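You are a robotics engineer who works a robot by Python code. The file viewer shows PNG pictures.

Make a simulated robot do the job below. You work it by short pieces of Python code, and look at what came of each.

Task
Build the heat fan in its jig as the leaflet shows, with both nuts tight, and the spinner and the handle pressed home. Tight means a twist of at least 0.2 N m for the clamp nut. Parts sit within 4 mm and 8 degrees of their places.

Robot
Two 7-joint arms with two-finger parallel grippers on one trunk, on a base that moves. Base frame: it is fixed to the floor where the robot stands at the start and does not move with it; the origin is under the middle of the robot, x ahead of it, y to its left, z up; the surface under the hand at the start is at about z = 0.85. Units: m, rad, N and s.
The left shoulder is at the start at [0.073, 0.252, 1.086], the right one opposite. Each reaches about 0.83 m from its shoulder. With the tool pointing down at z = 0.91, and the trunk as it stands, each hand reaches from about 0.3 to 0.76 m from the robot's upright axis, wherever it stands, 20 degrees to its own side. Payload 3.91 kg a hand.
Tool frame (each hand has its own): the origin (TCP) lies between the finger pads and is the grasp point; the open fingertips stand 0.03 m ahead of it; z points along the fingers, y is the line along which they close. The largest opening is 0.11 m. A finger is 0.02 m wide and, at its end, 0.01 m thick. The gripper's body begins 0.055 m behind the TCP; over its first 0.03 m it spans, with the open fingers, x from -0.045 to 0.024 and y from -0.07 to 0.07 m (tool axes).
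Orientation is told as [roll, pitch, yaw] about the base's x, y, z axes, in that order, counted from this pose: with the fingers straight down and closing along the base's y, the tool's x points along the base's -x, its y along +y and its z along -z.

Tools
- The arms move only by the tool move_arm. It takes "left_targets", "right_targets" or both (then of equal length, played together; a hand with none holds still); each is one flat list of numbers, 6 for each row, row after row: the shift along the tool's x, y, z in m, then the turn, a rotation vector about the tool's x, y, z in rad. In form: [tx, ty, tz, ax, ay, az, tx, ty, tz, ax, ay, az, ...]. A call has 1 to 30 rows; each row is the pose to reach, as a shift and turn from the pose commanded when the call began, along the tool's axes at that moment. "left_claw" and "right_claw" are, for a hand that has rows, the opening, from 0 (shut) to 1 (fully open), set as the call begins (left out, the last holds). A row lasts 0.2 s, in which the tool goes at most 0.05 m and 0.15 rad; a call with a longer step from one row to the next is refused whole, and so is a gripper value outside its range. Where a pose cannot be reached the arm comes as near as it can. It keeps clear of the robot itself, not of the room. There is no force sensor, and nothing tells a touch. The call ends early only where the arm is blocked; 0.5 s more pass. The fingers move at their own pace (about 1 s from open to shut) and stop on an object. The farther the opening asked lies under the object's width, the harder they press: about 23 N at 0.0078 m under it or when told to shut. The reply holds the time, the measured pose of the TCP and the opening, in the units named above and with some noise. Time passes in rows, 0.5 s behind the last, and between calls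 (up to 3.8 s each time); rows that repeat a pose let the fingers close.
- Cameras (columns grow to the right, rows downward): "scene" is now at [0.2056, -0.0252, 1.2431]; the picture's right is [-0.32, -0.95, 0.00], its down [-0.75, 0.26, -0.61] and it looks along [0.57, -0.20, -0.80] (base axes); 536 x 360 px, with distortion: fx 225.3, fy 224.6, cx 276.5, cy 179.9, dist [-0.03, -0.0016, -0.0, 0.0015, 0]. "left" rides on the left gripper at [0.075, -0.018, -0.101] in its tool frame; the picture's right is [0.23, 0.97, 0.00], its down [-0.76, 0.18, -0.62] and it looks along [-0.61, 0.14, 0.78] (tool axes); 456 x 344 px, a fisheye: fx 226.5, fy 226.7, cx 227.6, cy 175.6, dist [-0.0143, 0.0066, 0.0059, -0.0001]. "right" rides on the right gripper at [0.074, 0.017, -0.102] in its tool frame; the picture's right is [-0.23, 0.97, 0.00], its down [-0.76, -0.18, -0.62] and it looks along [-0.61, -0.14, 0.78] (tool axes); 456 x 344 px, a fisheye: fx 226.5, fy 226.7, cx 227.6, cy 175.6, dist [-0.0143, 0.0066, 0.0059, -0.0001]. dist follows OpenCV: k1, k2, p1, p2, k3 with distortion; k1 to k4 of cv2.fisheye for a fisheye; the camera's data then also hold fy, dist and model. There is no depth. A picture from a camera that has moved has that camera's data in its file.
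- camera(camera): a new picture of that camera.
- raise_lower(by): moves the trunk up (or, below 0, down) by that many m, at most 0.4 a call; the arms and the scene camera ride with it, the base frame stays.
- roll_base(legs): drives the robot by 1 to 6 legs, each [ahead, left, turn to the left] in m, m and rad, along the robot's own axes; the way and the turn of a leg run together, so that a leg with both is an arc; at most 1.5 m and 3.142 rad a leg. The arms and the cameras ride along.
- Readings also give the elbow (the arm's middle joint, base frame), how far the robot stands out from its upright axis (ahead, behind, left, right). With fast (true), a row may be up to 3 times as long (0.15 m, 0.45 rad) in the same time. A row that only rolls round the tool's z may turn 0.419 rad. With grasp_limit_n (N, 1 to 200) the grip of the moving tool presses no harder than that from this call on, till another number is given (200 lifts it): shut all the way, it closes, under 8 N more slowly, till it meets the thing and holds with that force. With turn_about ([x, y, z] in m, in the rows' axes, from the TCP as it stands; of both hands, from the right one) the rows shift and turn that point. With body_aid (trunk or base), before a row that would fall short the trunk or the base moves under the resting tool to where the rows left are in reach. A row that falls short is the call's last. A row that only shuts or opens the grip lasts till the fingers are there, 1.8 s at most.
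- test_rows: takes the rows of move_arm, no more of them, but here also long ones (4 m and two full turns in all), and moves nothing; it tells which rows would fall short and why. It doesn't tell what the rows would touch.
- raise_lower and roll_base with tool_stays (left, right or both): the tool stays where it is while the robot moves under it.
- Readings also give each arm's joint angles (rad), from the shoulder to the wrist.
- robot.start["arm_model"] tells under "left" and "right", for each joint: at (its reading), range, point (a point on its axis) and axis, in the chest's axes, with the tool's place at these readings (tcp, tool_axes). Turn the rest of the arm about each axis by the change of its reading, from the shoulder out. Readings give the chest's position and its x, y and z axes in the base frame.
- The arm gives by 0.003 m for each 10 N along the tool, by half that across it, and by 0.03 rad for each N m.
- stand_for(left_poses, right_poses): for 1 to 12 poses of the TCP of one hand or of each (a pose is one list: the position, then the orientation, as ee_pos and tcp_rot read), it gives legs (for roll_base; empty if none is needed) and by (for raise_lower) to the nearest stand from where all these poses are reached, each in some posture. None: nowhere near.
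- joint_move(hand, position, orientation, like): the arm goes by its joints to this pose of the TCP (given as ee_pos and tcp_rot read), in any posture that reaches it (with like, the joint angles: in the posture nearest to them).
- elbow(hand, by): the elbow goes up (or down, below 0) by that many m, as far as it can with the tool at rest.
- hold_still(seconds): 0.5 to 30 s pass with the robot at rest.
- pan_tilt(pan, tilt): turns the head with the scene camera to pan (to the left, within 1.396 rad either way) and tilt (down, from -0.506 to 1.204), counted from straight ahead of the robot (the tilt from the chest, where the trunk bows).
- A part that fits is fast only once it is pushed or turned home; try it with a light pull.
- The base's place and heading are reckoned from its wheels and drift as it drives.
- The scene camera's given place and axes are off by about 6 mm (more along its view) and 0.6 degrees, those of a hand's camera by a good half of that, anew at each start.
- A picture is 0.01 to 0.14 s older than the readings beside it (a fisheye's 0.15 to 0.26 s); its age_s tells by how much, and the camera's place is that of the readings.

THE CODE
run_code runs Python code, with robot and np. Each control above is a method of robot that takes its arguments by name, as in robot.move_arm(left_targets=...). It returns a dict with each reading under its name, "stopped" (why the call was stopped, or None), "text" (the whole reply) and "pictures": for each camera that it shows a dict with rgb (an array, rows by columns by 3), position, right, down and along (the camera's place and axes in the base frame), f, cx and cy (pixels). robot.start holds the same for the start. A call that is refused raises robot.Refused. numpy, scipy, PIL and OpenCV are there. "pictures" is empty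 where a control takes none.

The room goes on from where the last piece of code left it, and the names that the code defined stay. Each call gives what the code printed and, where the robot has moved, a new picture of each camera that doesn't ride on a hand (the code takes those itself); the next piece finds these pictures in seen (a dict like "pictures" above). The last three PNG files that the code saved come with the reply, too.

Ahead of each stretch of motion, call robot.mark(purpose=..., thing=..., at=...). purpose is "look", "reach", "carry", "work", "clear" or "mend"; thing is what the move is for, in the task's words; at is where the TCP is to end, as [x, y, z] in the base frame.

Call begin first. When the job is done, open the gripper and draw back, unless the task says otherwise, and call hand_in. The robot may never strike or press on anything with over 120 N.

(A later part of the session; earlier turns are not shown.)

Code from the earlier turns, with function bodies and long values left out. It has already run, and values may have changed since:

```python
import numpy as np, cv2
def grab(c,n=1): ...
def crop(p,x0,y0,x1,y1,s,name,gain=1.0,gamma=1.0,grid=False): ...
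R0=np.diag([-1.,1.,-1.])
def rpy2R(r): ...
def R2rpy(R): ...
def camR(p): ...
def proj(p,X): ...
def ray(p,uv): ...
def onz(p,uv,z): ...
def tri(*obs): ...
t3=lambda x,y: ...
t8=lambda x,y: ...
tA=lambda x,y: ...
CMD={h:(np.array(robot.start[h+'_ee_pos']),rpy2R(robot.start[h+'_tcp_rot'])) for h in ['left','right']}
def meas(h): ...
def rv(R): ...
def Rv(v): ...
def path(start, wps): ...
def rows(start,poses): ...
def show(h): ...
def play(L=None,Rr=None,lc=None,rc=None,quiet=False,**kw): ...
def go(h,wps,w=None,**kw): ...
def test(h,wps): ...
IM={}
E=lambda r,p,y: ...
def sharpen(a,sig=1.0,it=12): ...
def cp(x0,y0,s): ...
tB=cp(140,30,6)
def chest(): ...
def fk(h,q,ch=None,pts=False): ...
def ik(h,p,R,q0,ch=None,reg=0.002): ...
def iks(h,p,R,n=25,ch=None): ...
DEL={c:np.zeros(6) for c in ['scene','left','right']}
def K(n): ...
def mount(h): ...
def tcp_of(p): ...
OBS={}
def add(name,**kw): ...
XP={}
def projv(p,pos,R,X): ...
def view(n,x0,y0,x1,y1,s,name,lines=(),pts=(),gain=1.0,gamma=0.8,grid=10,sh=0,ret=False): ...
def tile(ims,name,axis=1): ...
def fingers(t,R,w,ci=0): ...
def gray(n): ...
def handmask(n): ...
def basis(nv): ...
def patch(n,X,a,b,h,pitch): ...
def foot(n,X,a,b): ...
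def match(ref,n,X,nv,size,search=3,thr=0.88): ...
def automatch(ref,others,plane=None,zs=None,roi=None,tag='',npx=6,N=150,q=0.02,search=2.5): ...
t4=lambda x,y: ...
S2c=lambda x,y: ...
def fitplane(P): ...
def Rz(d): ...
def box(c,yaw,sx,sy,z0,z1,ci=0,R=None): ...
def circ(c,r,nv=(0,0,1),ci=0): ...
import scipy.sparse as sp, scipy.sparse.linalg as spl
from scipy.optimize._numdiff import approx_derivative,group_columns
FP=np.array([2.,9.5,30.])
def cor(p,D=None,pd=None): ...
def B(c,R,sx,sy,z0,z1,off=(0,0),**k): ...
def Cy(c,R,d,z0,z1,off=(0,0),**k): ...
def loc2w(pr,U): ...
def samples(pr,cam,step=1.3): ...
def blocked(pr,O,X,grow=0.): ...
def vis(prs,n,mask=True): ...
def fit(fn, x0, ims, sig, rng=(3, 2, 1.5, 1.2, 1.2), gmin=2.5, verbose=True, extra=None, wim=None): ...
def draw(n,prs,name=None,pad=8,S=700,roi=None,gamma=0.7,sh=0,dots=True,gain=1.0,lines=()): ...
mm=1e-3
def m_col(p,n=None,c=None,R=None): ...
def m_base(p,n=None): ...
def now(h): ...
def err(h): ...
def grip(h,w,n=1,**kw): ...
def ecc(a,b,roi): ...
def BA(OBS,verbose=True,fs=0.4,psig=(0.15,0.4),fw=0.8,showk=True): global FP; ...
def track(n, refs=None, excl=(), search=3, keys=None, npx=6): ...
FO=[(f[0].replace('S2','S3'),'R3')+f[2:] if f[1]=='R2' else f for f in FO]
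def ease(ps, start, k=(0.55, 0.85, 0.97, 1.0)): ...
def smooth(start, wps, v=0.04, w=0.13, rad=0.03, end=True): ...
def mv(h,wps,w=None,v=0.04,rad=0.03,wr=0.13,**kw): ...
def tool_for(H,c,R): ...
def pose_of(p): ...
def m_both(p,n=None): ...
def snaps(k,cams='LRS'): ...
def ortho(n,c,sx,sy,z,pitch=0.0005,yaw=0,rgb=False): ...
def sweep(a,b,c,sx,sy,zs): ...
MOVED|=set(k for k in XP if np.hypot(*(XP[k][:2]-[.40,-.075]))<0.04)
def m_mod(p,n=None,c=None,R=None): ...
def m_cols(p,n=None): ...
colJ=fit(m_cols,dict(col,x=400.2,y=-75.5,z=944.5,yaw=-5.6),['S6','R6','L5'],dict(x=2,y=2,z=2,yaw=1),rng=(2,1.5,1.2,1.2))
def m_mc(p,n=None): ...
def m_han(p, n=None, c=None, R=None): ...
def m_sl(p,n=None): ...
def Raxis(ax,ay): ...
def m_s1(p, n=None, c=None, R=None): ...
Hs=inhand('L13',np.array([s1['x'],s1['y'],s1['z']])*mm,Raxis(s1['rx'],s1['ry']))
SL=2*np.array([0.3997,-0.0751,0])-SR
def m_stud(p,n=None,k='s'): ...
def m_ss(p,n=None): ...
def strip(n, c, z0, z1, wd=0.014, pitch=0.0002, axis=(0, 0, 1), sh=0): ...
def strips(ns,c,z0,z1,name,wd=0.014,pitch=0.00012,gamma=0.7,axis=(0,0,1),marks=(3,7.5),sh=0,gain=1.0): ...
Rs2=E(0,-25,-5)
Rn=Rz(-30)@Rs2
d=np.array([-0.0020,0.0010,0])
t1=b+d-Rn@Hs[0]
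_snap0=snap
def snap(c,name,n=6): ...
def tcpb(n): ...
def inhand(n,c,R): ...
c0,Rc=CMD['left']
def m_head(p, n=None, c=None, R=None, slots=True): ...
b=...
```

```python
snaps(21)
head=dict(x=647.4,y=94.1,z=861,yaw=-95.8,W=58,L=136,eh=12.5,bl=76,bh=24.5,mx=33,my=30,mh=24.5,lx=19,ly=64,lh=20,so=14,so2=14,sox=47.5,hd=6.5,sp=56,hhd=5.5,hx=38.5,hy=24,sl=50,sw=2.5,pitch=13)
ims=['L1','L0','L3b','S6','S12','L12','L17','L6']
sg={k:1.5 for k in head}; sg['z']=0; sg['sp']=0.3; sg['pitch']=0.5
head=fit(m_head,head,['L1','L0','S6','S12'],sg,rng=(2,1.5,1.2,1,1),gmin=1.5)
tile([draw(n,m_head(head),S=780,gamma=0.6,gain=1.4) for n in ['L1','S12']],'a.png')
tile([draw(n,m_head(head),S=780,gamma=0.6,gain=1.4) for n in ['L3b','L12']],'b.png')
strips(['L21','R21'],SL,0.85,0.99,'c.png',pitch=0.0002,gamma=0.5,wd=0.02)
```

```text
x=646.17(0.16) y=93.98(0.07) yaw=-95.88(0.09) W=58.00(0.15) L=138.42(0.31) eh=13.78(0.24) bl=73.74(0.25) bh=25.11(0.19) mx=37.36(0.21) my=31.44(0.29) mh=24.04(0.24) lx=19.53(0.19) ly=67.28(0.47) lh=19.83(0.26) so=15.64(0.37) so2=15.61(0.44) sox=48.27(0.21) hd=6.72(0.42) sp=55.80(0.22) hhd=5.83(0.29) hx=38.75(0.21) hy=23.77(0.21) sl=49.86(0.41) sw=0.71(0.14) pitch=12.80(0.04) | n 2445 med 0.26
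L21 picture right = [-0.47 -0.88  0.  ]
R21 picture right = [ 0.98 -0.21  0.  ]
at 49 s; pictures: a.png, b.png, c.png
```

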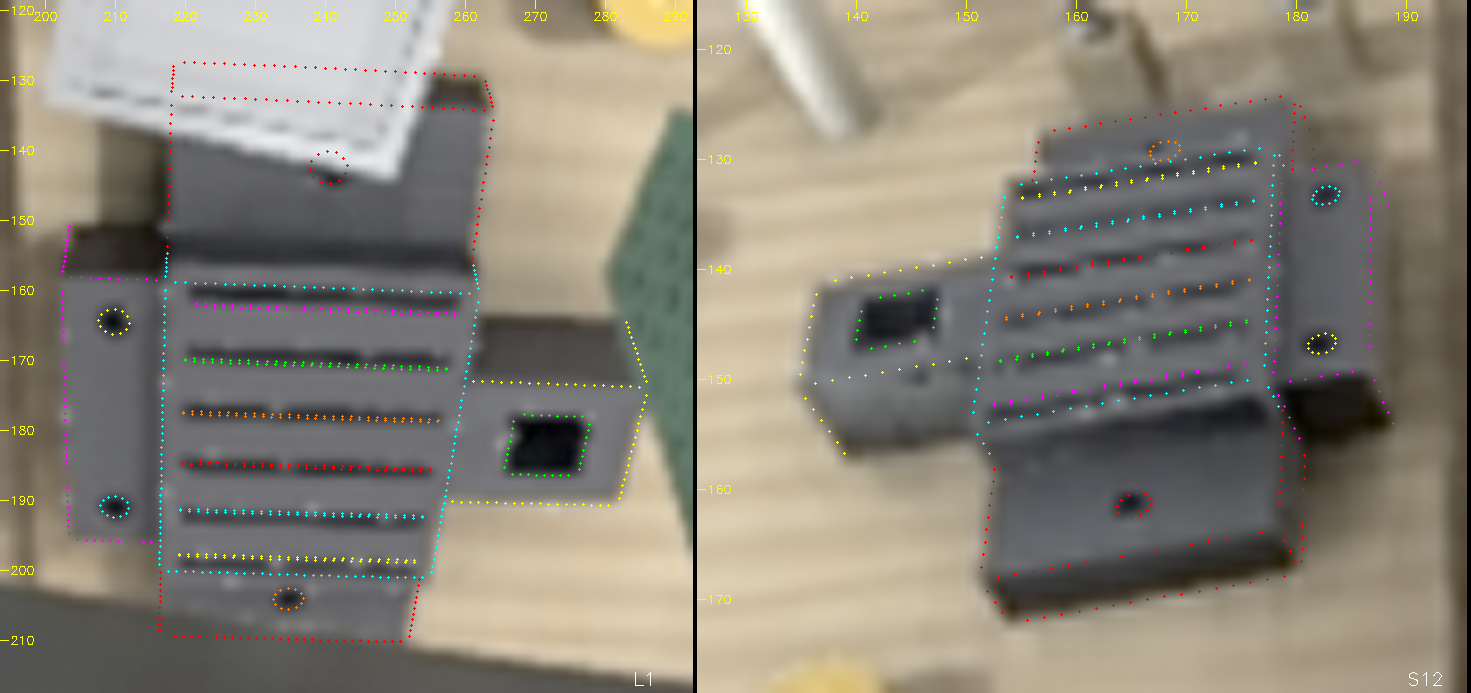

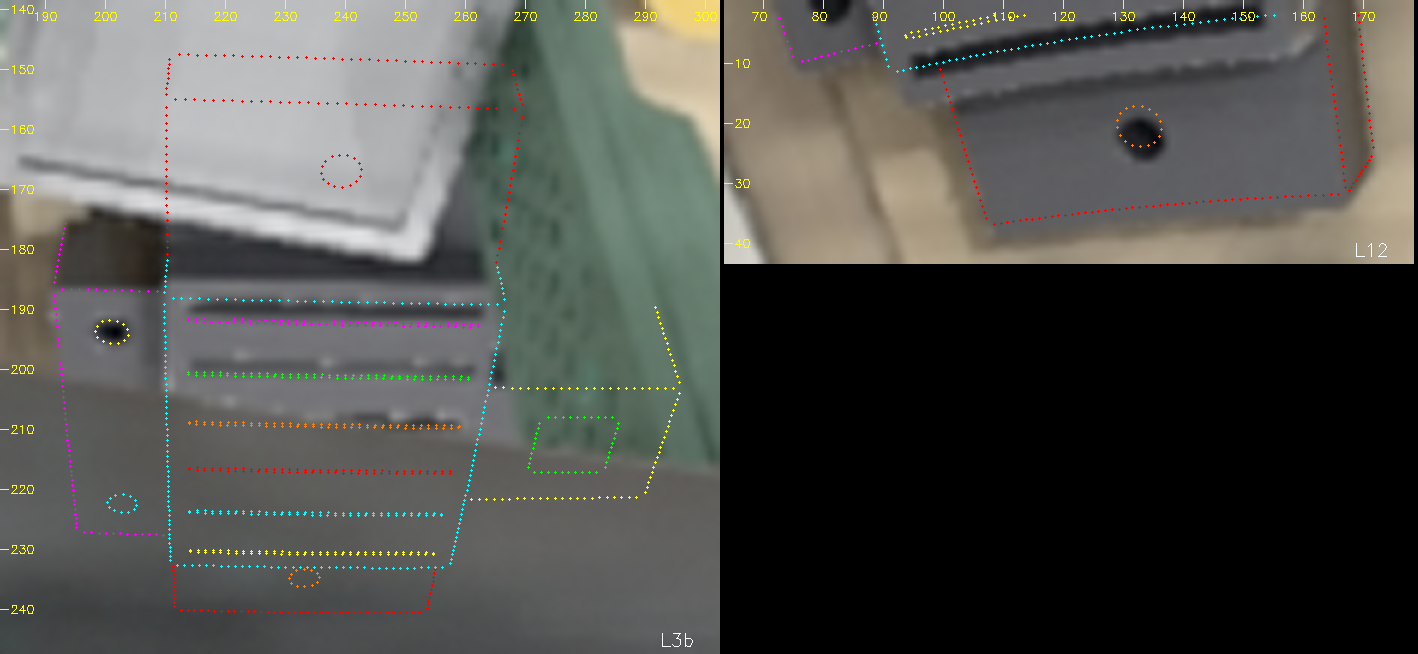

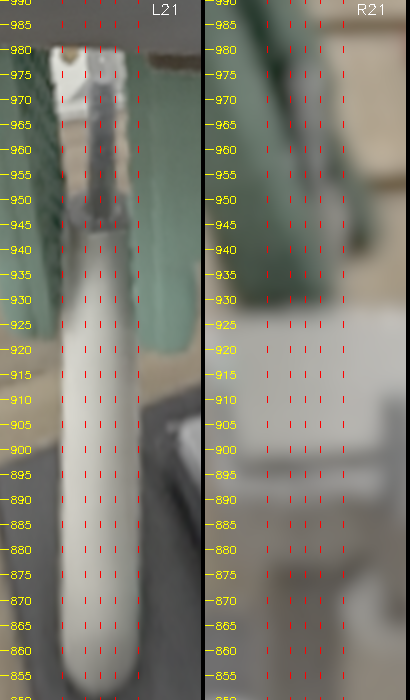

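```python
head.update(bl=82,pitch=13.8,sw=2.5,x=647.0)
c0,Rc=CMD['left']
Rh=E(0,0,-95.8); hc=np.array([0.647,0.094,0]); tg=hc+Rz(-95.8)@np.array([0.017,0,0])+[0,0,0.8755+0.03]; pre=tg+[0,0,0.035]
test('left',[(c0+[0,0,0.08],Rc),([0.55,0.05,1.03],E(0,-10,-70)),(pre,Rh),(tg,Rh),(tg+[0,0,0.12],Rh),([0.417,-0.077,1.03],E(0,0,-5.6))])
robot.mark(purpose='clear',thing='sleeve',at=[0.397,-0.014,1.03])
grip('left',0.024)
robot.mark(purpose='reach',thing='head',at=[float(v) for v in tg])
ps=smooth(CMD['left'],[(c0+[0,0,0.085],Rc,0.03),([0.55,0.05,1.03],E(0,-10,-70)),(pre+[-0.005,0,0.03],Rh),(pre,Rh,0.02)],rad=0.02)
i=next(k for k,p in enumerate(ps) if p[0][2]>c0[2]+0.068)+1
play(L=ps[:i],quiet=True); play(L=ps[i:],lc=0.098/0.11)
```

```text
every row is in reach
left t 49.8 pos [ 0.3978 -0.0141  0.9564] err mm [ 1.4 -0.5  0.3] rot err [-0.0013  0.0013 -0.001 ] open 0.0239 q [2.231, 0.34, -1.538, 2.211, 1.292, -1.429, 1.293] 
left t 53.9 pos [0.6471 0.0776 0.9408] err mm [1.8 0.5 0.3] rot err [ 0.0019 -0.0012 -0.004 ] open 0.0981 q [2.15, 0.141, -1.518, 0.908, 1.571, -1.644, -0.904]
at 54 s; pictures: scene
```

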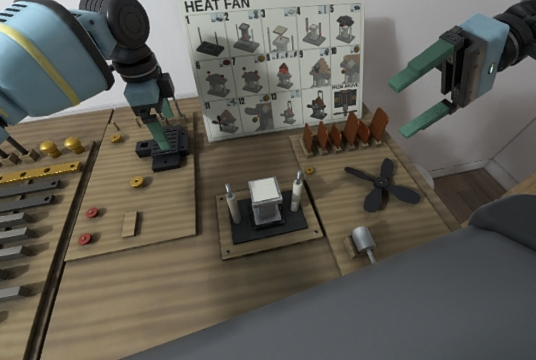

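```python
snaps(22); err('left')
sg={k:1.0 for k in head}; sg['z']=0; sg['sp']=0.3; sg['pitch']=0.5; sg['sw']=0.3
head=fit(m_head,head,['L22','L1','L0','S12'],sg,rng=(2,1.5,1.2,1,1),gmin=1.5)
t,R=tcpb('L22')
draw('L22',m_head(head),'a.png',S=1300,gamma=0.6,gain=1.4,pad=25)
```

```text
left true [0.647  0.0761 0.9409] err mm [ 1.7  -0.97  0.38] rot mrad [ 0.2 -1.3 -2. ]
x=645.92(0.05) y=94.12(0.04) yaw=-96.02(0.05) W=57.97(0.08) L=134.74(0.21) eh=13.25(0.21) bl=81.15(0.13) bh=25.34(0.09) mx=37.93(0.13) my=31.27(0.28) mh=24.16(0.18) lx=19.83(0.14) ly=67.43(0.39) lh=20.30(0.18) so=14.42(0.16) so2=16.92(0.24) sox=48.48(0.09) hd=6.30(0.42) sp=55.74(0.25) hhd=5.81(0.27) hx=38.87(0.19) hy=23.76(0.21) sl=50.17(0.29) sw=3.77(0.08) pitch=13.84(0.02) | n 2965 med 0.26
at 54 s; pictures: a.png
```

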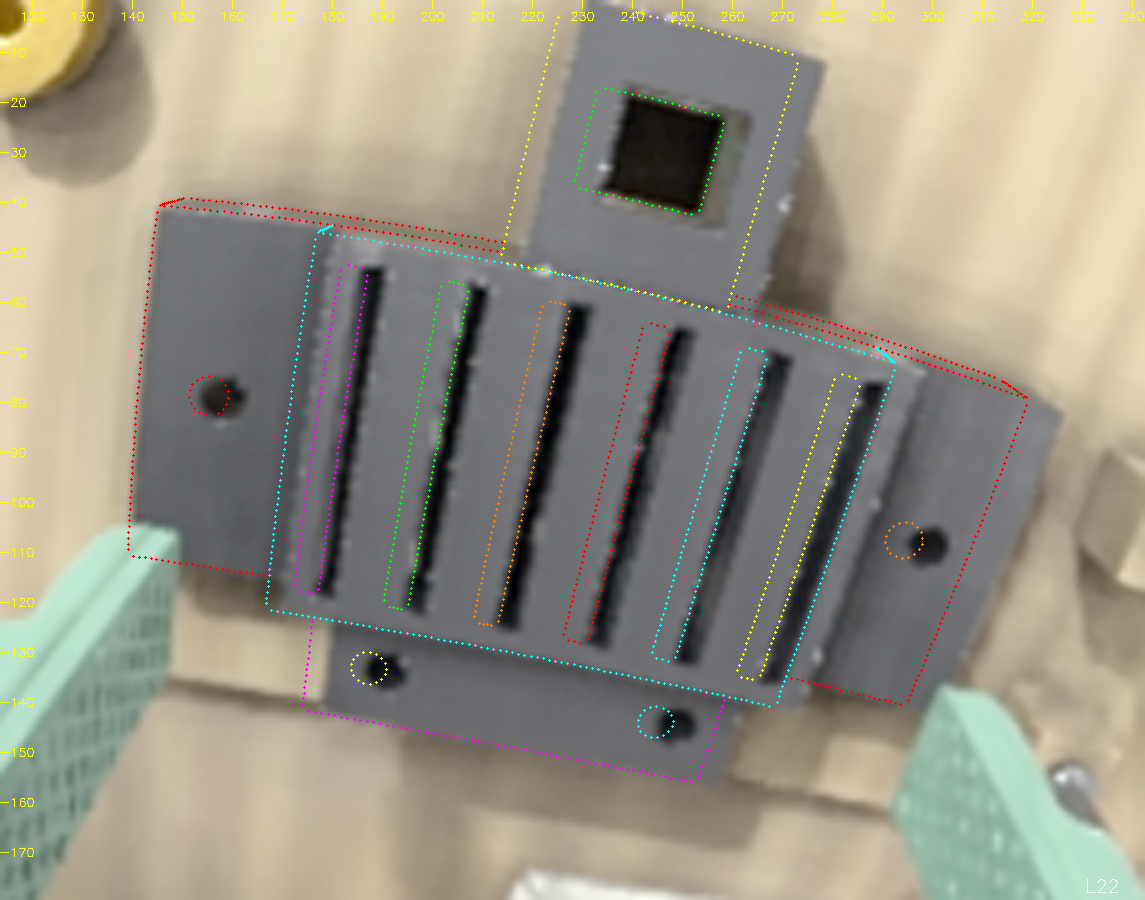

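```python
def setpd0(p):
    t,R=tcp_of(p); te,Re=p['tcp']; Rc_=camR(p)
    p['pd0']=np.r_[Rc_.T@((te-t)/2+np.cross(rv(Re@R.T)/2,p['position']-t)),Rc_.T@rv(Re@R.T)/2]
def BA(OBS,verbose=True,fs=0.4,fw=0.8,showk=True):
    global FP
    for p in IM.values():
        if p['cam']!='scene':
            setpd0(p)
            if 'pd' not in p: p['pd']=p['pd0'].copy()
    names=[n for n in OBS if len(OBS[n])>=2]; cams=['scene','left','right']
    X0=np.array([tri(*[(K(k),uv) for k,uv in OBS[n].items()])[0] for n in names])
    by={}
    for i,n in enumerate(names):
        for k,uv in OBS[n].items(): by.setdefault(k,[]).append((i,uv))
    by={k:(np.array([a for a,b in v]),np.array([b for a,b in v])) for k,v in by.items()}
    ks=list(by); NC=21+6*len(ks)
    def ps(k):
        if IM[k]['cam']=='scene': return [0.4]*3+[0.8]*3
        return [2.]*3+[6.]*3 if IM[k].get('stale') else [0.55]*3+[1.0]*3
    sig=np.r_[[6.]*3,[10.]*3,[4.]*3,[6.]*3,[4.]*3,[6.]*3,3,1,0.4,np.concatenate([ps(k) for k in ks])]
    mu=np.r_[np.zeros(18),0,10,30,np.concatenate([IM[k].get('pd0',np.zeros(6))*1e3 for k in ks])]
    TC={k:tcp_of(k) for k in set(f[1] for f in FO)}
    def f(x):
        D={c:x[6*i:6*i+6]*1e-3 for i,c in enumerate(cams)}; X=X0+x[NC:].reshape(-1,3)*1e-3
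        o=[(proj(cor(IM[k],D,x[21+6*j:27+6*j]*1e-3),X[by[k][0]])-by[k][1]).ravel() for j,k in enumerate(ks)]
        dl,a,zt=x[18:21]*1e-3
        for k,kh,w,s,nf,uv in FO:
            t,R=TC[kh]; o.append((proj(cor(IM[k],D,np.zeros(6)),t+R@np.array([nf*a,s*(w+dl)/2,zt]))[0]-uv)*fw*(1 if k==kh else 0.4))
        return np.concatenate(o+[(x[:NC]-mu)/sig*0.3])
    m1=sum(len(v[0]) for v in by.values())*2; m2=2*len(FO); I=[];Jx=[]; r=0
    for j,k in enumerate(ks):
        c=cams.index(IM[k]['cam'])
        for i in by[k][0]:
            cs=list(range(6*c,6*c+6))+list(range(21+6*j,27+6*j))+[NC+3*i,NC+3*i+1,NC+3*i+2]
            I+=[r]*15+[r+1]*15; Jx+=cs*2; r+=2
    for i in range(m2): I+=[r]*21; Jx+=list(range(21)); r+=1
    for i in range(NC): I.append(r+i); Jx.append(i)
    A=sp.csc_matrix((np.ones(len(I)),(I,Jx)),shape=(m1+m2+NC,NC+3*len(names)))
    x=np.r_[np.concatenate([DEL[c] for c in cams])*1e3,FP,np.concatenate([IM[k].get('pd',np.zeros(6)) for k in ks])*1e3,np.zeros(3*len(names))]
    g=np.r_[np.arange(21),np.tile(21+np.arange(6),len(ks)),np.tile(27+np.arange(3),len(names))]
    for it in range(10):
        e=f(x); J=approx_derivative(f,x,method='2-point',abs_step=1e-3,sparsity=(A,g))
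        n2=np.repeat((e[:m1].reshape(-1,2)**2).sum(1),2); w=np.r_[1/(1+n2/fs**2) if it>2 else 1/np.sqrt(1+n2/fs**2),np.ones(m2+NC)]
        H=(J.T@sp.diags(w)@J+1e-6*sp.eye(len(x))).tocsc(); x=x-spl.spsolve(H,J.T@(w*e))
    e=f(x)
    for i,c in enumerate(cams): DEL[c]=x[6*i:6*i+6]*1e-3
    FP=x[18:21].copy()
    for j,k in enumerate(ks): IM[k]['pd']=x[21+6*j:27+6*j]*1e-3
    for n,X in zip(names,X0+x[NC:].reshape(-1,3)*1e-3): XP[n]=X
    cov=spl.splu(H).solve(np.eye(len(x),21))[:21]; sd=np.sqrt(np.diag(cov))*0.3
    if verbose:
        for i,c in enumerate(cams): print(c,np.round(DEL[c]*1e3,2),'sd',np.round(sd[6*i:6*i+6],2))
        print('finger',FP,'max res',np.round(np.abs(e[m1:m1+m2]).max()/fw,1)); r=0
        for k in ks:
            n=len(by[k][0]); ee=e[r:r+2*n].reshape(-1,2); r+=2*n
            if showk and (showk is True or k in showk): print(k,n,'med %.2f'%np.median(np.linalg.norm(ee,axis=1)),np.round(IM[k]['pd']*1e3,1),np.round(IM[k].get('pd0',np.zeros(6))*1e3,1))
def blob(n,uv,r=4,dark=True):
    g=IM[n]['rgb'].mean(2); u,v=uv
    for it in range(4):
        yy,xx=np.mgrid[int(v-r-2):int(v+r+3),int(u-r-2):int(u+r+3)]; ok=(yy>=0)&(xx>=0)&(yy<g.shape[0])&(xx<g.shape[1]); yy,xx=yy[ok],xx[ok]; a=g[yy,xx]; d=np.hypot(xx-u,yy-v)
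        bg=np.median(a[(d>r)&(d<r+2)]); w=np.clip((bg-a) if dark else (a-bg),0,None)*(d<=r+0.5); w=np.clip(w-0.25*w.max(),0,0.5*w.max())
        u,v=(w*xx).sum()/w.sum(),(w*yy).sum()/w.sum()
    return np.array([u,v])
add('hh1',L22=blob('L22',(190.3,133.5),5),L3b=blob('L3b',(201,193.7),4),S12=blob('S12',(182.5,146.5),2.5))
add('hh2',L22=blob('L22',(248.3,144.3),5),S12=blob('S12',(182.7,133.3),2.5))
add('eN',L22=blob('L22',(157.8,79),5.5),S6=blob('S6',(164.3,160.3),2.5),S12=blob('S12',(165,161.3),2.5),L0=blob('L0',tB(346,575),2.5))
add('eF',L22=blob('L22',(298.8,108.3),5.5),L0=blob('L0',tB(264,864),2.5),L1=blob('L1',(235,204),2.5),L12=blob('L12',(133,22.5),5),L17=blob('L17',(87,10.5),4))
add('n2',L12=blob('L12',(293.2,33.3),4.5),L17=blob('L17',(237.3,28.3),4.5))
for k in ['hh1','hh2']:
    for n in ['L0','L1','S0']: OBS[k][n]=blob(n,OBS[k][n],2.5 if n!='L1' else 3)
MOVED|=set(k for k in XP if np.hypot(*(XP[k][:2]-[.461,.171]))<0.04)
for n in ['L22','L12','L17','L14','L19','L8','L20','L16','S12','S22','R12','R22','S17']: track(n,search=4)
BA(OBS)
for k in ['eN','eF','hh1','hh2','n2','n1','sFL','sFR','sNL','sNR']: print(k,XP[k],{n:float(np.round(np.linalg.norm(proj(K(n),XP[k])[0]-uv),1)) for n,uv in OBS[k].items()})
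```

```text
L22 tracked 7
L12 tracked 0
L17 tracked 6
L14 tracked 60
L19 tracked 48
L8 tracked 57
L20 tracked 47
L16 tracked 13
S12 tracked 202
S22 tracked 188
R12 tracked 44
R22 tracked 44
S17 tracked 205
scene [ 1.74  5.79 -4.91 -5.58  7.07  2.19] sd [0.44 0.49 0.52 1.08 0.88 0.75]
left [ 2.29  6.1   6.93 -0.51 -0.96  8.61] sd [0.18 0.27 0.42 1.07 0.88 0.77]
right [-2.41 -1.31  1.78 -2.9   4.44 -1.11] sd [0.25 0.3  0.48 1.04 1.11 1.05]
finger [ 2.8516  9.8505 30.002 ] max res 0.6
S0 27 med 0.16 [-0.1  0.1  0.1 -0.3  0.  -0. ] [0. 0. 0. 0. 0. 0.]
L0 112 med 0.29 [ 0.2 -0.5  0.8  0.3  1.8  1.1] [ 0.1 -0.5  0.3  0.2  0.4  0.9]
R0 89 med 0.38 [ 0.6  0.1  1.1  0.4 -0.5  1.3] [ 0.9  0.  -0.   1.   0.2  1.6]
L1 162 med 0.20 [-1.4 -1.4  0.1 -0.2  0.7 -0.2] [-0.5 -0.  -0.4 -0.1  0.2  0.3]
R2 46 med 0.15 [-1.3 -1.   0.2 -0.4  2.2  2.1] [-0.2 -0.1  0.2 -0.9 -0.1  0.7]
R3 48 med 0.20 [-0.3 -0.3  0.  -0.2  0.2  0.2] [-0.2 -0.   0.2 -0.4 -0.   0.6]
S3 209 med 0.11 [ 0.1  0.2  0.1  0.2 -0.2  0. ] [0. 0. 0. 0. 0. 0.]
S4 162 med 0.12 [ 0.   0.1  0.  -0.2 -0.   0.1] [0. 0. 0. 0. 0. 0.]
L6 64 med 0.28 [-0.5  0.   0.5  0.2 -1.3 -0.3] [-0.5  0.3  0.4  0.1 -0.4  0.2]
S6 137 med 0.09 [-0.1  0.1  0.1 -0.1  0.1  0. ] [0. 0. 0. 0. 0. 0.]
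S12 205 med 0.10 [ 0.   0.  -0.1 -0.2  0.1  0.1] [0. 0. 0. 0. 0. 0.]
S17 205 med 0.10 [ 0.2 -0.   0.1 -0.1 -0.1  0.1] [0. 0. 0. 0. 0. 0.]
L4 80 med 0.39 [-0.7 -0.4  0.8  1.4 -2.4 -0.5] [-0.6 -0.2  0.6  0.9 -0.9 -0.1]
R4 44 med 0.18 [-0.4 -0.2 -0.  -0.3  0.   0.7] [-0.2 -0.   0.2 -0.4  0.   0.6]
L8 57 med 0.38 [-0.6  1.  -0.9 -0.7  1.5 -1.8] [-0.3 -0.2  0.3 -0.2  0.5 -0.7]
S22 188 med 0.09 [-0.1  0.1  0.  -0.1  0.2  0.2] [0. 0. 0. 0. 0. 0.]
R6 46 med 0.14 [-0.5 -0.1 -0.  -0.1  0.1  0.5] [-0.2 -0.   0.2 -0.3 -0.   0.7]
R12 44 med 0.18 [ 0.  -0.3 -1.   0.4 -0.  -0.3] [ 0.   0.1 -0.3  0.3 -0.1 -1. ]
R22 44 med 0.21 [ 0.5 -0.2  0.7  0.8 -0.1 -0.6] [ 0.6 -0.3  0.6  0.8  0.  -0.7]
L3b 92 med 0.27 [ 0.5  0.4  0.6 -0.5  0.7 -0.7] [-0.1  0.4 -0.1 -0.8  0.5 -0.2]
L14 60 med 0.19 [ 1.2  1.8 -1.4 -2.5  0.6  0.9] [ 0.8 -0.1 -0.3 -1.1 -0.2 -0.7]
L19 48 med 0.22 [-0.2  0.6  0.4 -0.3  0.5  0.6] [-0.5  0.   0.2  0.2  0.9 -0.5]
L20 47 med 0.22 [-0.5  1.8  0.1  1.3 -0.7  4.2] [-0.6  1.1 -0.3  1.8  0.1  2.4]
L12 2 med 0.27 [ 0.5 -0.5  0.5  1.8  1.1 -0.5] [ 0.2 -0.3  0.3  1.8  0.8 -0.5]
L17 8 med 0.15 [-0.1 -0.2 -0.9 -0.3 -0.5 -0.3] [ 0.1 -0.1 -0.5 -0.5 -0.4 -0. ]
L22 11 med 0.27 [-0.5 -1.6  0.1  1.4 -0.4  0.4] [ 0.2 -0.5 -0.4  0.9 -0.5  0.8]
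L16 13 med 0.27 [ 0.4  0.3 -0.1 -2.   0.2 -1.6] [ 0.8 -0.3 -0.4 -1.8  0.2 -1. ]
R1 47 med 0.06 [ 0.6 -1.  -0.4  4.8 -1.1  4.9] [ 0.6 -0.1  0.   0.3  0.4  2.1]
S2 134 med 0.09 [ 0.   0.   0.1 -0.1  0.  -0.1] [0. 0. 0. 0. 0. 0.]
eN [0.5925 0.1002 0.8731] {'L22': 0.0, 'S6': 0.1, 'S12': 0.1, 'L0': 0.2}
eF [0.7051 0.0883 0.8719] {'L22': 0.2, 'L0': 0.2, 'L1': 0.2, 'L12': 0.4, 'L17': 0.2}
hh1 [0.6202 0.0582 0.8792] {'S0': 0.3, 'L0': 0.2, 'L1': 0.3, 'S4': 0.0, 'S6': 0.1, 'L22': 0.3, 'L3b': 0.1, 'S12': 0.1, 'L19': 0.4, 'S22': 0.5, 'S17': 0.1}
hh2 [0.6683 0.0532 0.8784] {'S0': 1.8, 'L0': 0.1, 'L1': 0.1, 'S3': 0.2, 'S6': 0.2, 'L22': 0.6, 'S12': 0.1, 'S22': 0.2}
n2 [0.7213 0.2184 0.8724] {'S0': 0.0, 'L0': 0.2, 'R0': 1.4, 'S6': 0.1, 'L12': 0.1, 'L17': 0.1, 'L14': 0.4, 'L20': 0.1, 'S12': 0.1, 'S22': 0.0, 'S17': 0.2}
n1 [0.5557 0.1606 0.8742] {'S0': 0.1, 'L0': 0.3, 'L1': 0.2, 'L3b': 0.3, 'S3': 0.0, 'S4': 0.1, 'L14': 0.2, 'L19': 0.1, 'L20': 0.4, 'S12': 0.1, 'S22': 0.0, 'S17': 0.2}
sFL [ 0.4628 -0.0004  0.8596] {'S0': 0.4, 'L0': 0.1, 'R0': 0.1, 'L1': 0.2, 'R2': 0.2, 'R3': 0.4, 'S3': 0.4, 'S4': 0.2, 'L6': 0.3, 'S6': 0.2, 'S12': 0.2, 'S17': 0.5}
sFR [ 0.4474 -0.1619  0.8586] {'L0': 0.1, 'R0': 0.3, 'L1': 0.1, 'R2': 0.1, 'R3': 0.2, 'L4': 1.0, 'R4': 0.0}
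sNL [0.3515 0.0104 0.8595] {'S0': 0.4, 'R0': 0.2, 'R2': 0.2, 'L4': 0.1, 'S4': 0.1, 'S6': 0.3, 'L8': 0.1, 'S12': 0.1, 'S22': 0.3, 'S17': 0.1}
sNR [ 0.3352 -0.1501  0.86  ] {'S0': 0.1, 'R0': 0.6, 'R2': 0.1, 'R3': 0.2, 'S3': 0.1, 'L4': 0.5, 'R4': 0.1, 'S4': 0.1, 'R6': 0.2, 'S6': 0.1, 'L8': 0.4, 'S12': 0.2, 'S22': 0.2, 'R12': 0.3, 'R22': 0.1, 'S17': 0.2}
at 54 s; pictures: none, as the robot has not moved
```

```python
INT={c:np.zeros(5) for c in ['scene','left','right']}   # df (per mille), dfy, dcx, dcy, dk1 (per mille)
def cor(p,D=None,pd=None,I=None):
    d=(D or DEL)[p['cam']]; i=(I or INT)[p['cam']]
    if pd is None: pd=p.get('pd')
    if pd is not None: d=d+pd
    R=camR(p); q=dict(p); q['position']=p['position']+R@d[:3]; R2_=R@Rv(d[3:])
    q['right'],q['down'],q['along']=R2_.T
    q['f']=p['f']*(1+i[0]*1e-3); q['fy']=p['fy']*(1+(i[0]+i[1])*1e-3); q['cx']=p['cx']+i[2]; q['cy']=p['cy']+i[3]; q['dist']=p['dist'].copy(); q['dist'][0]+=i[4]*1e-3
    return q
def BA(OBS,verbose=True,fs=0.4,fw=0.8,showk=True,isig=(10,2,2,2,10)):
    global FP
    for p in IM.values():
        if p['cam']!='scene':
            setpd0(p)
            if 'pd' not in p: p['pd']=p['pd0'].copy()
    names=[n for n in OBS if len(OBS[n])>=2]; cams=['scene','left','right']
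    X0=np.array([XP[n] if n in XP else tri(*[(K(k),uv) for k,uv in OBS[n].items()])[0] for n in names])
    by={}
    for i,n in enumerate(names):
        for k,uv in OBS[n].items(): by.setdefault(k,[]).append((i,uv))
    by={k:(np.array([a for a,b in v]),np.array([b for a,b in v])) for k,v in by.items()}
    ks=list(by); G=36; NC=G+6*len(ks)
    def ps(k):
        if IM[k]['cam']=='scene': return [0.4]*3+[0.8]*3
        return [2.]*3+[6.]*3 if IM[k].get('stale') else [0.55]*3+[1.0]*3
    sig=np.r_[[6.]*3,[10.]*3,[4.]*3,[6.]*3,[4.]*3,[6.]*3,3,1,0.4,isig,isig,isig,np.concatenate([ps(k) for k in ks])]
    mu=np.r_[np.zeros(18),0,10,30,np.zeros(15),np.concatenate([IM[k].get('pd0',np.zeros(6))*1e3 for k in ks])]
    TC={k:tcp_of(k) for k in set(f[1] for f in FO)}
    def f(x):
        D={c:x[6*i:6*i+6]*1e-3 for i,c in enumerate(cams)}; II={c:x[21+5*i:26+5*i] for i,c in enumerate(cams)}; X=X0+x[NC:].reshape(-1,3)*1e-3
        o=[(proj(cor(IM[k],D,x[G+6*j:G+6+6*j]*1e-3,II),X[by[k][0]])-by[k][1]).ravel() for j,k in enumerate(ks)]
        dl,a,zt=x[18:21]*1e-3
        for k,kh,w,s,nf,uv in FO:
            t,R=TC[kh]; o.append((proj(cor(IM[k],D,np.zeros(6),II),t+R@np.array([nf*a,s*(w+dl)/2,zt]))[0]-uv)*fw*(1 if k==kh else 0.4))
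        return np.concatenate(o+[(x[:NC]-mu)/sig*0.3])
    m1=sum(len(v[0]) for v in by.values())*2; m2=2*len(FO); I=[];Jx=[]; r=0
    for j,k in enumerate(ks):
        c=cams.index(IM[k]['cam'])
        for i in by[k][0]:
            cs=list(range(6*c,6*c+6))+list(range(21+5*c,26+5*c))+list(range(G+6*j,G+6+6*j))+[NC+3*i,NC+3*i+1,NC+3*i+2]
            I+=[r]*20+[r+1]*20; Jx+=cs*2; r+=2
    for i in range(m2): I+=[r]*G; Jx+=list(range(G)); r+=1
    for i in range(NC): I.append(r+i); Jx.append(i)
    A=sp.csc_matrix((np.ones(len(I)),(I,Jx)),shape=(m1+m2+NC,NC+3*len(names)))
    x=np.r_[np.concatenate([DEL[c] for c in cams])*1e3,FP,np.concatenate([INT[c] for c in cams]),np.concatenate([IM[k].get('pd',np.zeros(6)) for k in ks])*1e3,np.zeros(3*len(names))]
    g=np.r_[np.arange(G),np.tile(G+np.arange(6),len(ks)),np.tile(G+6+np.arange(3),len(names))]
    for it in range(12):
        e=f(x); J=approx_derivative(f,x,method='2-point',abs_step=1e-3,sparsity=(A,g))
        n2=np.repeat((e[:m1].reshape(-1,2)**2).sum(1),2); w=np.r_[1/(1+n2/fs**2) if it>2 else 1/np.sqrt(1+n2/fs**2),np.ones(m2+NC)]
        H=(J.T@sp.diags(w)@J+1e-5*sp.eye(len(x))).tocsc(); x=x-spl.spsolve(H,J.T@(w*e))
    e=f(x)
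    for i,c in enumerate(cams): DEL[c]=x[6*i:6*i+6]*1e-3; INT[c]=x[21+5*i:26+5*i].copy()
    FP=x[18:21].copy()
    for j,k in enumerate(ks): IM[k]['pd']=x[G+6*j:G+6+6*j]*1e-3
    for n,X in zip(names,X0+x[NC:].reshape(-1,3)*1e-3): XP[n]=X
    cov=spl.splu(H).solve(np.eye(len(x),G))[:G]; sd=np.sqrt(np.diag(cov))*0.3
    if verbose:
        for i,c in enumerate(cams): print(c,np.round(DEL[c]*1e3,2),'sd',np.round(sd[6*i:6*i+6],2),'int',np.round(INT[c],2),np.round(sd[21+5*i:26+5*i],2))
        print('finger',FP,'max res',np.round(np.abs(e[m1:m1+m2]).max()/fw,1),'cost',np.log(1+n2/fs**2).sum()/2,(e[m1:]**2).sum()/fs**2); r=0
        for k in ks:
            n=len(by[k][0]); ee=e[r:r+2*n].reshape(-1,2); r+=2*n
            if showk and (showk is True or k in showk): print(k,n,'med %.2f'%np.median(np.linalg.norm(ee,axis=1)),np.round(IM[k]['pd']*1e3,1),np.round(IM[k].get('pd0',np.zeros(6))*1e3,1))
BA(OBS,showk=False,isig=(.01,)*5)
BA(OBS,showk=[k for k in IM if k[0]!='S'])
for k in ['eN','eF','hh1','hh2','n2','n1','sFL','sFR','sNL','sNR']: print(k,XP[k])
```

```text
scene [ 1.74  5.79 -4.9  -5.56  7.08  2.18] sd [0.44 0.49 0.52 1.08 0.87 0.74] int [ 0. -0. -0. -0. -0.] [0.01 0.01 0.01 0.01 0.01]
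left [ 2.29  6.09  6.94 -0.54 -0.95  8.61] sd [0.18 0.27 0.42 1.07 0.88 0.77] int [ 0.  0.  0. -0.  0.] [0.01 0.01 0.01 0.01 0.01]
right [-2.41 -1.32  1.79 -2.93  4.44 -1.16] sd [0.25 0.3  0.48 1.04 1.11 1.05] int [ 0.  0. -0. -0.  0.] [0.01 0.01 0.01 0.01 0.01]
finger [ 2.8423  9.85   30.0062] max res 0.6 cost 1175.266469496649 60.682401574900034
scene [ 0.01  6.5  -6.78 -3.07  6.31  2.01] sd [0.72 0.85 1.47 2.45 1.23 0.78] int [ 5.49  0.67 -0.98 -0.13 -1.51] [3.25 1.11 0.41 0.5  0.76]
left [2.31 5.93 5.77 1.46 0.49 8.73] sd [0.2  0.29 0.6  1.51 2.27 0.82] int [ 3.75  1.38  0.33 -0.68 -0.97] [1.43 0.94 0.54 0.28 0.8 ]
right [-2.75 -0.98  0.53 -1.22  1.84 -0.85] sd [0.31 0.37 0.79 2.77 4.08 1.19] int [ 4.58 -0.3  -0.98 -0.01  0.26] [2.28 1.15 0.94 0.68 1.47]
finger [ 3.2793  9.8954 30.0824] max res 0.6 cost 1158.7158270236564 54.59166037495268
L0 112 med 0.31 [ 0.1 -0.7  0.   0.6  1.6  1.9] [ 0.1 -0.5  0.3  0.2  0.4  0.9]
R0 89 med 0.40 [ 0.3  0.3  0.6  0.4 -0.5  1.3] [ 0.9  0.  -0.   1.   0.2  1.6]
L1 162 med 0.19 [-1.7 -1.6 -0.3 -0.2  1.1  0.4] [-0.5 -0.  -0.4 -0.1  0.2  0.3]
R2 46 med 0.14 [-1.2 -0.9  0.3 -0.5  2.   1.9] [-0.2 -0.1  0.2 -0.9 -0.1  0.7]
R3 48 med 0.20 [-0.3 -0.2  0.1 -0.2  0.2  0.2] [-0.2 -0.   0.2 -0.4 -0.   0.6]
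L6 64 med 0.24 [-0.5  0.1  0.4  0.2 -1.2 -0.3] [-0.5  0.3  0.4  0.1 -0.4  0.2]
L4 80 med 0.39 [-0.5 -0.5  0.9  1.5 -2.2 -0.9] [-0.6 -0.2  0.6  0.9 -0.9 -0.1]
R4 44 med 0.17 [-0.3 -0.1  0.1 -0.3 -0.   0.7] [-0.2 -0.   0.2 -0.4  0.   0.6]
L8 57 med 0.35 [-0.4  1.  -0.8 -0.6  1.6 -2.1] [-0.3 -0.2  0.3 -0.2  0.5 -0.7]
R6 46 med 0.13 [-0.4 -0.1  0.1 -0.1  0.   0.5] [-0.2 -0.   0.2 -0.3 -0.   0.7]
R12 44 med 0.18 [ 0.1 -0.2 -0.9  0.4 -0.1 -0.3] [ 0.   0.1 -0.3  0.3 -0.1 -1. ]
R22 44 med 0.21 [ 0.5 -0.1  0.7  0.8 -0.1 -0.6] [ 0.6 -0.3  0.6  0.8  0.  -0.7]
L3b 92 med 0.28 [ 0.4  0.3  0.6 -0.4  0.6 -0.7] [-0.1  0.4 -0.1 -0.8  0.5 -0.2]
L14 60 med 0.15 [ 1.2  1.4 -1.5 -2.6  0.7  0.7] [ 0.8 -0.1 -0.3 -1.1 -0.2 -0.7]
L19 48 med 0.17 [-0.2  0.3  0.3 -0.1  0.7  0.4] [-0.5  0.   0.2  0.2  0.9 -0.5]
L20 47 med 0.18 [-0.5  1.5 -0.   1.4 -0.6  4.1] [-0.6  1.1 -0.3  1.8  0.1  2.4]
L12 2 med 0.37 [ 0.3 -0.4  0.7  1.7  1.  -0.5] [ 0.2 -0.3  0.3  1.8  0.8 -0.5]
L17 8 med 0.12 [-0.2 -0.2 -0.6 -0.4 -0.8 -0.1] [ 0.1 -0.1 -0.5 -0.5 -0.4 -0. ]
L22 11 med 0.24 [-0.5 -1.4  0.2  1.3 -0.5  0.5] [ 0.2 -0.5 -0.4  0.9 -0.5  0.8]
L16 13 med 0.28 [ 0.6  0.3  0.2 -2.1  0.2 -1.8] [ 0.8 -0.3 -0.4 -1.8  0.2 -1. ]
R1 47 med 0.05 [ 0.3 -0.8 -0.7  4.6 -0.4  4.6] [ 0.6 -0.1  0.   0.3  0.4  2.1]
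eN [0.5924 0.1    0.8732]
eF [0.7053 0.088  0.8719]
hh1 [0.6202 0.058  0.8792]
hh2 [0.6685 0.0529 0.8783]
n2 [0.7215 0.2182 0.8723]
n1 [0.5556 0.1605 0.8743]
sFL [ 0.4628 -0.0005  0.8601]
sFR [ 0.4474 -0.1617  0.8591]
sNL [0.3515 0.0105 0.8601]
sNR [ 0.3354 -0.1498  0.8604]
at 54 s; pictures: none, as the robot has not moved
```

```python
BA(OBS,showk=False,isig=(.01,)*5)
head.update(x=648.8,y=94.2,yaw=-96,L=138,eh=12.5,bl=82,bh=24.5,mh=24.5,lh=19.5,sw=3,so=14.5,so2=14.5,sp=56,my=30)
sg={k:1.0 for k in head}; sg['sp']=0; sg['pitch']=0.3; sg['sw']=0.3; sg['z']=1.5
h2=fit(m_head,head,['L22'],dict(x=2,y=2,yaw=1,z=2),rng=(2,1.5,1.2,1,1),gmin=1.5)
h3=fit(m_head,h2,['L22','L1','S12','L12'],sg,rng=(1.5,1.2,1,1),gmin=1.5)
draw('L22',m_head(h3),'a.png',S=1300,gamma=0.6,gain=1.4,pad=25)
print(tcpb('L22')[0],CMD['left'][0])
```

```text
scene [ 1.74  5.79 -4.9  -5.56  7.08  2.17] sd [0.44 0.49 0.52 1.08 0.87 0.74] int [ 0. -0. -0. -0. -0.] [0.01 0.01 0.01 0.01 0.01]
left [ 2.29  6.09  6.94 -0.55 -0.95  8.61] sd [0.18 0.27 0.42 1.07 0.88 0.77] int [ 0.  0.  0. -0.  0.] [0.01 0.01 0.01 0.01 0.01]
right [-2.41 -1.32  1.79 -2.93  4.44 -1.16] sd [0.25 0.3  0.48 1.04 1.11 1.05] int [ 0.  0. -0. -0.  0.] [0.01 0.01 0.01 0.01 0.01]
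finger [ 2.8425  9.85   30.0063] max res 0.6 cost 1175.2285059719811 60.672630521853534
x=648.52(0.02) y=94.64(0.04) z=861.33(0.10) yaw=-95.97(0.04) | n 1466 med 0.29
x=648.69(0.02) y=94.05(0.04) z=858.95(0.25) yaw=-96.01(0.03) W=58.33(0.08) L=140.80(0.16) eh=13.78(0.28) bl=82.98(0.09) bh=24.69(0.25) mx=38.28(0.11) my=32.02(0.13) mh=23.46(0.29) lx=20.12(0.16) ly=68.34(0.23) lh=19.59(0.31) so=14.37(0.15) so2=15.93(0.21) sox=48.65(0.09) hd=6.51(0.20) hhd=6.41(0.18) hx=39.31(0.16) hy=24.24(0.13) sl=51.14(0.17) sw=3.68(0.04) pitch=14.19(0.01) | n 3150 med 0.22
[0.6463 0.0774 0.9397] [0.6453 0.0771 0.9405]
at 54 s; pictures: a.png
```

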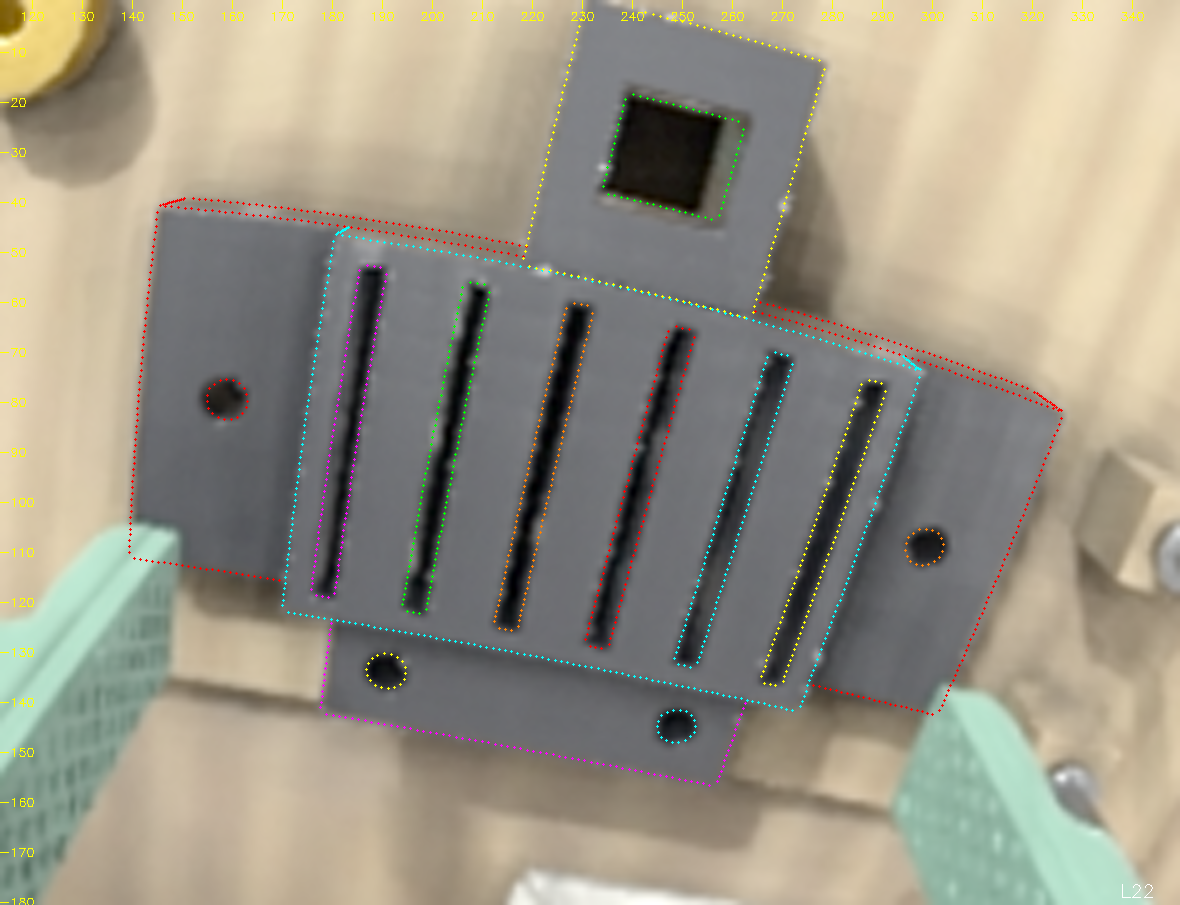

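```python
head.update(L=139,W=57.7,bl=82,pitch=14,hy=24,hx=38.8,sox=48.2,mx=37.8,my=31.5,lx=19.8,ly=67.5,so=15,so2=15.5,hd=6.5,hhd=6.3,sl=50.5,sw=3.6,eh=13,bh=24.5,mh=24.3,lh=19.6,z=861)
Rh=E(0,0,-95.9)
mv('left',[([0.6457,0.0772,0.9058],Rh,0.015)],w=0.094)
grip('left',0)
err('left')
```

```text
left t 54.9 pos [0.6477 0.0774 0.9069] err mm [2.  0.2 1.1] rot err [ 0.0019 -0.0012 -0.0022] open 0.0943 q [2.112, 0.145, -1.567, 0.922, 1.574, -1.58, -0.897] 
left t 55.9 pos [0.6476 0.0773 0.907 ] err mm [1.9 0.1 1.2] rot err [ 0.0019 -0.0012 -0.0022] open 0.0816 q [2.112, 0.147, -1.567, 0.922, 1.574, -1.58, -0.897] 
left true [0.6481 0.0766 0.9052] err mm [ 2.43 -0.61 -0.61] rot mrad [-0.1 -1.2 -0.9]
at 56 s; pictures: scene
```

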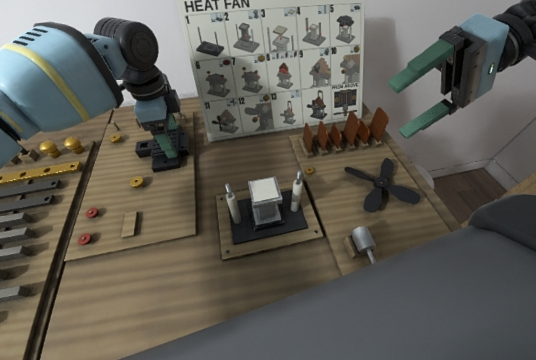

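```python
snaps(23,'LS')
h4=fit(m_head,dict(head,x=648.5,y=94.4,yaw=-96),['L23'],dict(x=2,y=2,yaw=1,z=2),rng=(3,2,1.5,1.2,1),gmin=1.5)
draw('L23',m_head(h4),'a.png',S=1300,gamma=0.6,gain=1.4,pad=25)
Hh=inhand('L23',*pose_of(h4)); print(Hh[0],rv(Hh[1]@R0))
JC=np.array([0.4000,-0.0751,0])
t,R=tool_for(Hh,JC+[0,0,0.985],Rz(-5.6)); print(t,R2rpy(R))
test('left',[(CMD['left'][0]+[0,0,0.05],Rh),([0.56,0.03,1.02],E(0,0,-60)),(t,R),(t-[0,0,0.038],R)])
```

```text
x=649.37(0.02) y=95.06(0.03) z=861.24(0.05) yaw=-95.99(0.03) | n 1875 med 0.26
[ 0.0181 -0.0004  0.0449] [ 0.0011 -0.0011  0.    ]
[ 0.4181 -0.0765  1.0299] [ 0.0011  0.0011 -0.0977]
every row is in reach
at 56 s; pictures: scene, a.png
```

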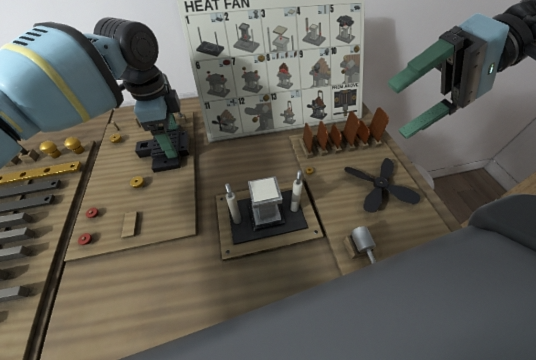

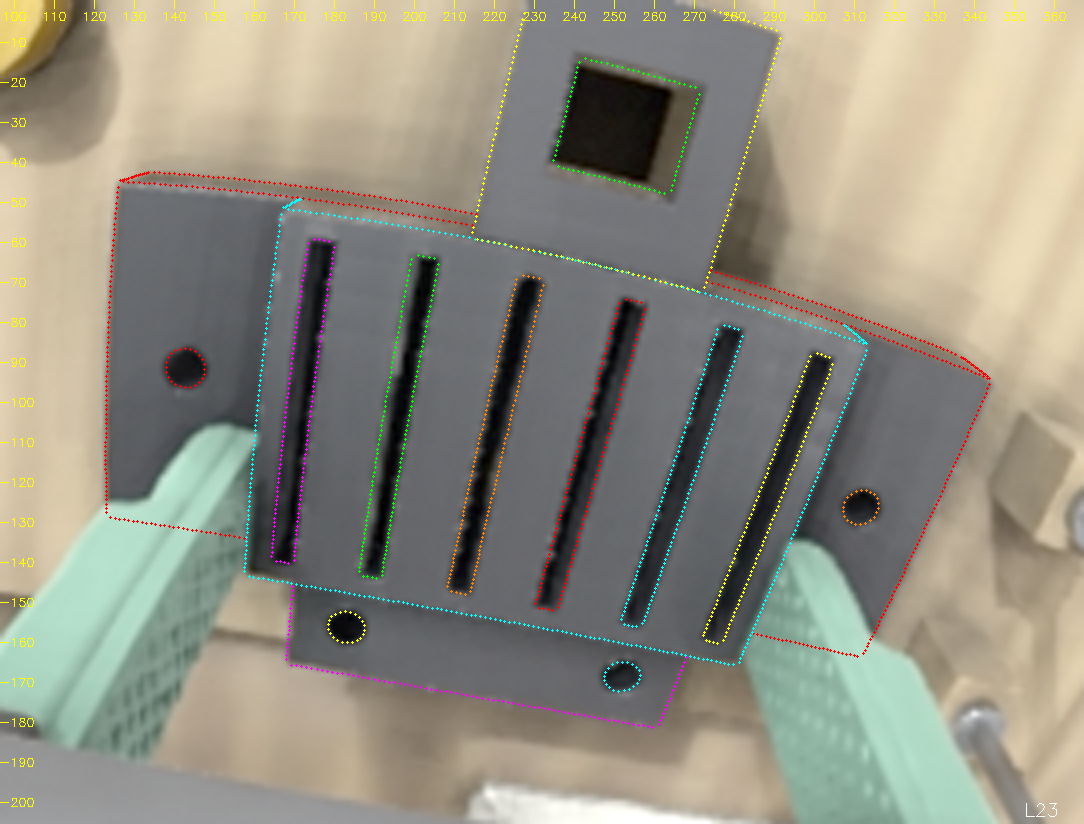

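```python
c0=CMD['left'][0]; R=E(0,0,-5.6); t=np.array([0.4181,-0.0765,1.0295])-[0.0008,0.0002,0.0004]
robot.mark(purpose='carry',thing='head',at=[float(t[0]),float(t[1]),0.992])
mv('left',[(c0+[-0.004,0,0.05],Rh,0.025),([0.57,0.04,1.035],E(0,0,-65)),(t+[0.015,0.005,0.014],R),(t+[0,0,0.008],R,0.015),(t,R,0.008)],rad=0.025)
```

```text
left t 60.1 pos [ 0.4179 -0.0763  1.029 ] err mm [ 0.6  0.4 -0.1] rot err [-0.0023 -0.0028 -0.0013] open 0.0816 q [2.356, 0.021, -1.478, 1.583, 1.831, -1.662, 1.487]
at 60 s; pictures: scene
```

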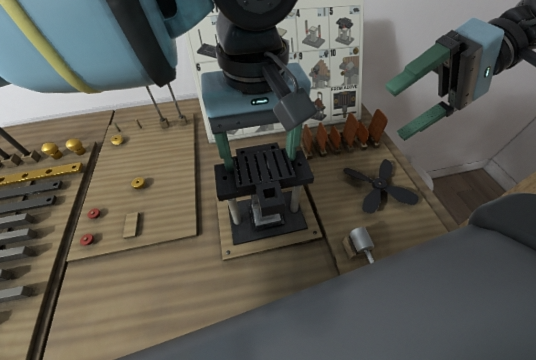

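```python
snaps(24); err('left')
t,R=tcpb('L24'); cH,RH=t+R@Hh[0],R@Hh[1]; print(cH,rv(RH))
def m_posts(p,n=None):
    c=np.array([p['jx'],p['jy'],0])*mm; R=Rz(p['jyaw']); o=[]
    for s in (1,-1): o+=[Cy(c,R,0.0149,0.8645,0.948,off=(0,s*0.056)),Cy(c,R,0.0058,0.948,0.977,off=(0,s*0.056),only=['side'])]
    return o
def m_hp(p,n=None):
    cl=[dict(x,occ=True) for x in m_col(dict(colJ,x=p['jx'],y=p['jy'],yaw=p['jyaw'],z=946.5))]
    return m_head(p)+m_posts(p)+cl
ph=dict(head,x=cH[0]*1e3,y=cH[1]*1e3,z=cH[2]*1e3,yaw=np.degrees(rv(RH)[2]),rx=0,ry=0,jx=400,jy=-75.1,jyaw=-5.6)
ph=fit(m_hp,ph,['L24'],dict(x=2,y=2,z=2,yaw=1,rx=1,ry=1,jx=1,jy=1,jyaw=0.5),rng=(2,1.5,1.2,1),gmin=1.5)
draw('L24',m_hp(ph),'a.png',S=1300,gamma=0.6,gain=1.4,pad=10)
tile([draw(n,m_hp(ph),S=780,gamma=0.6,gain=1.2) for n in ['S24','R24']],'b.png')
```

```text
left true [ 0.4185 -0.0769  1.0295] err mm [ 1.2  -0.24  0.45] rot mrad [-2.1 -1.8 -2.7]
[ 0.4002 -0.0753  0.9843] [-0.0032 -0.0034 -0.0997]
x=400.36(0.03) y=-75.32(0.03) z=984.31(0.05) yaw=-5.70(0.03) rx=-0.26(0.07) ry=0.31(0.08) jx=400.00(1.00) jy=-75.10(1.00) jyaw=-5.60(0.50) | n 1855 med 0.27
at 60 s; pictures: a.png, b.png
```

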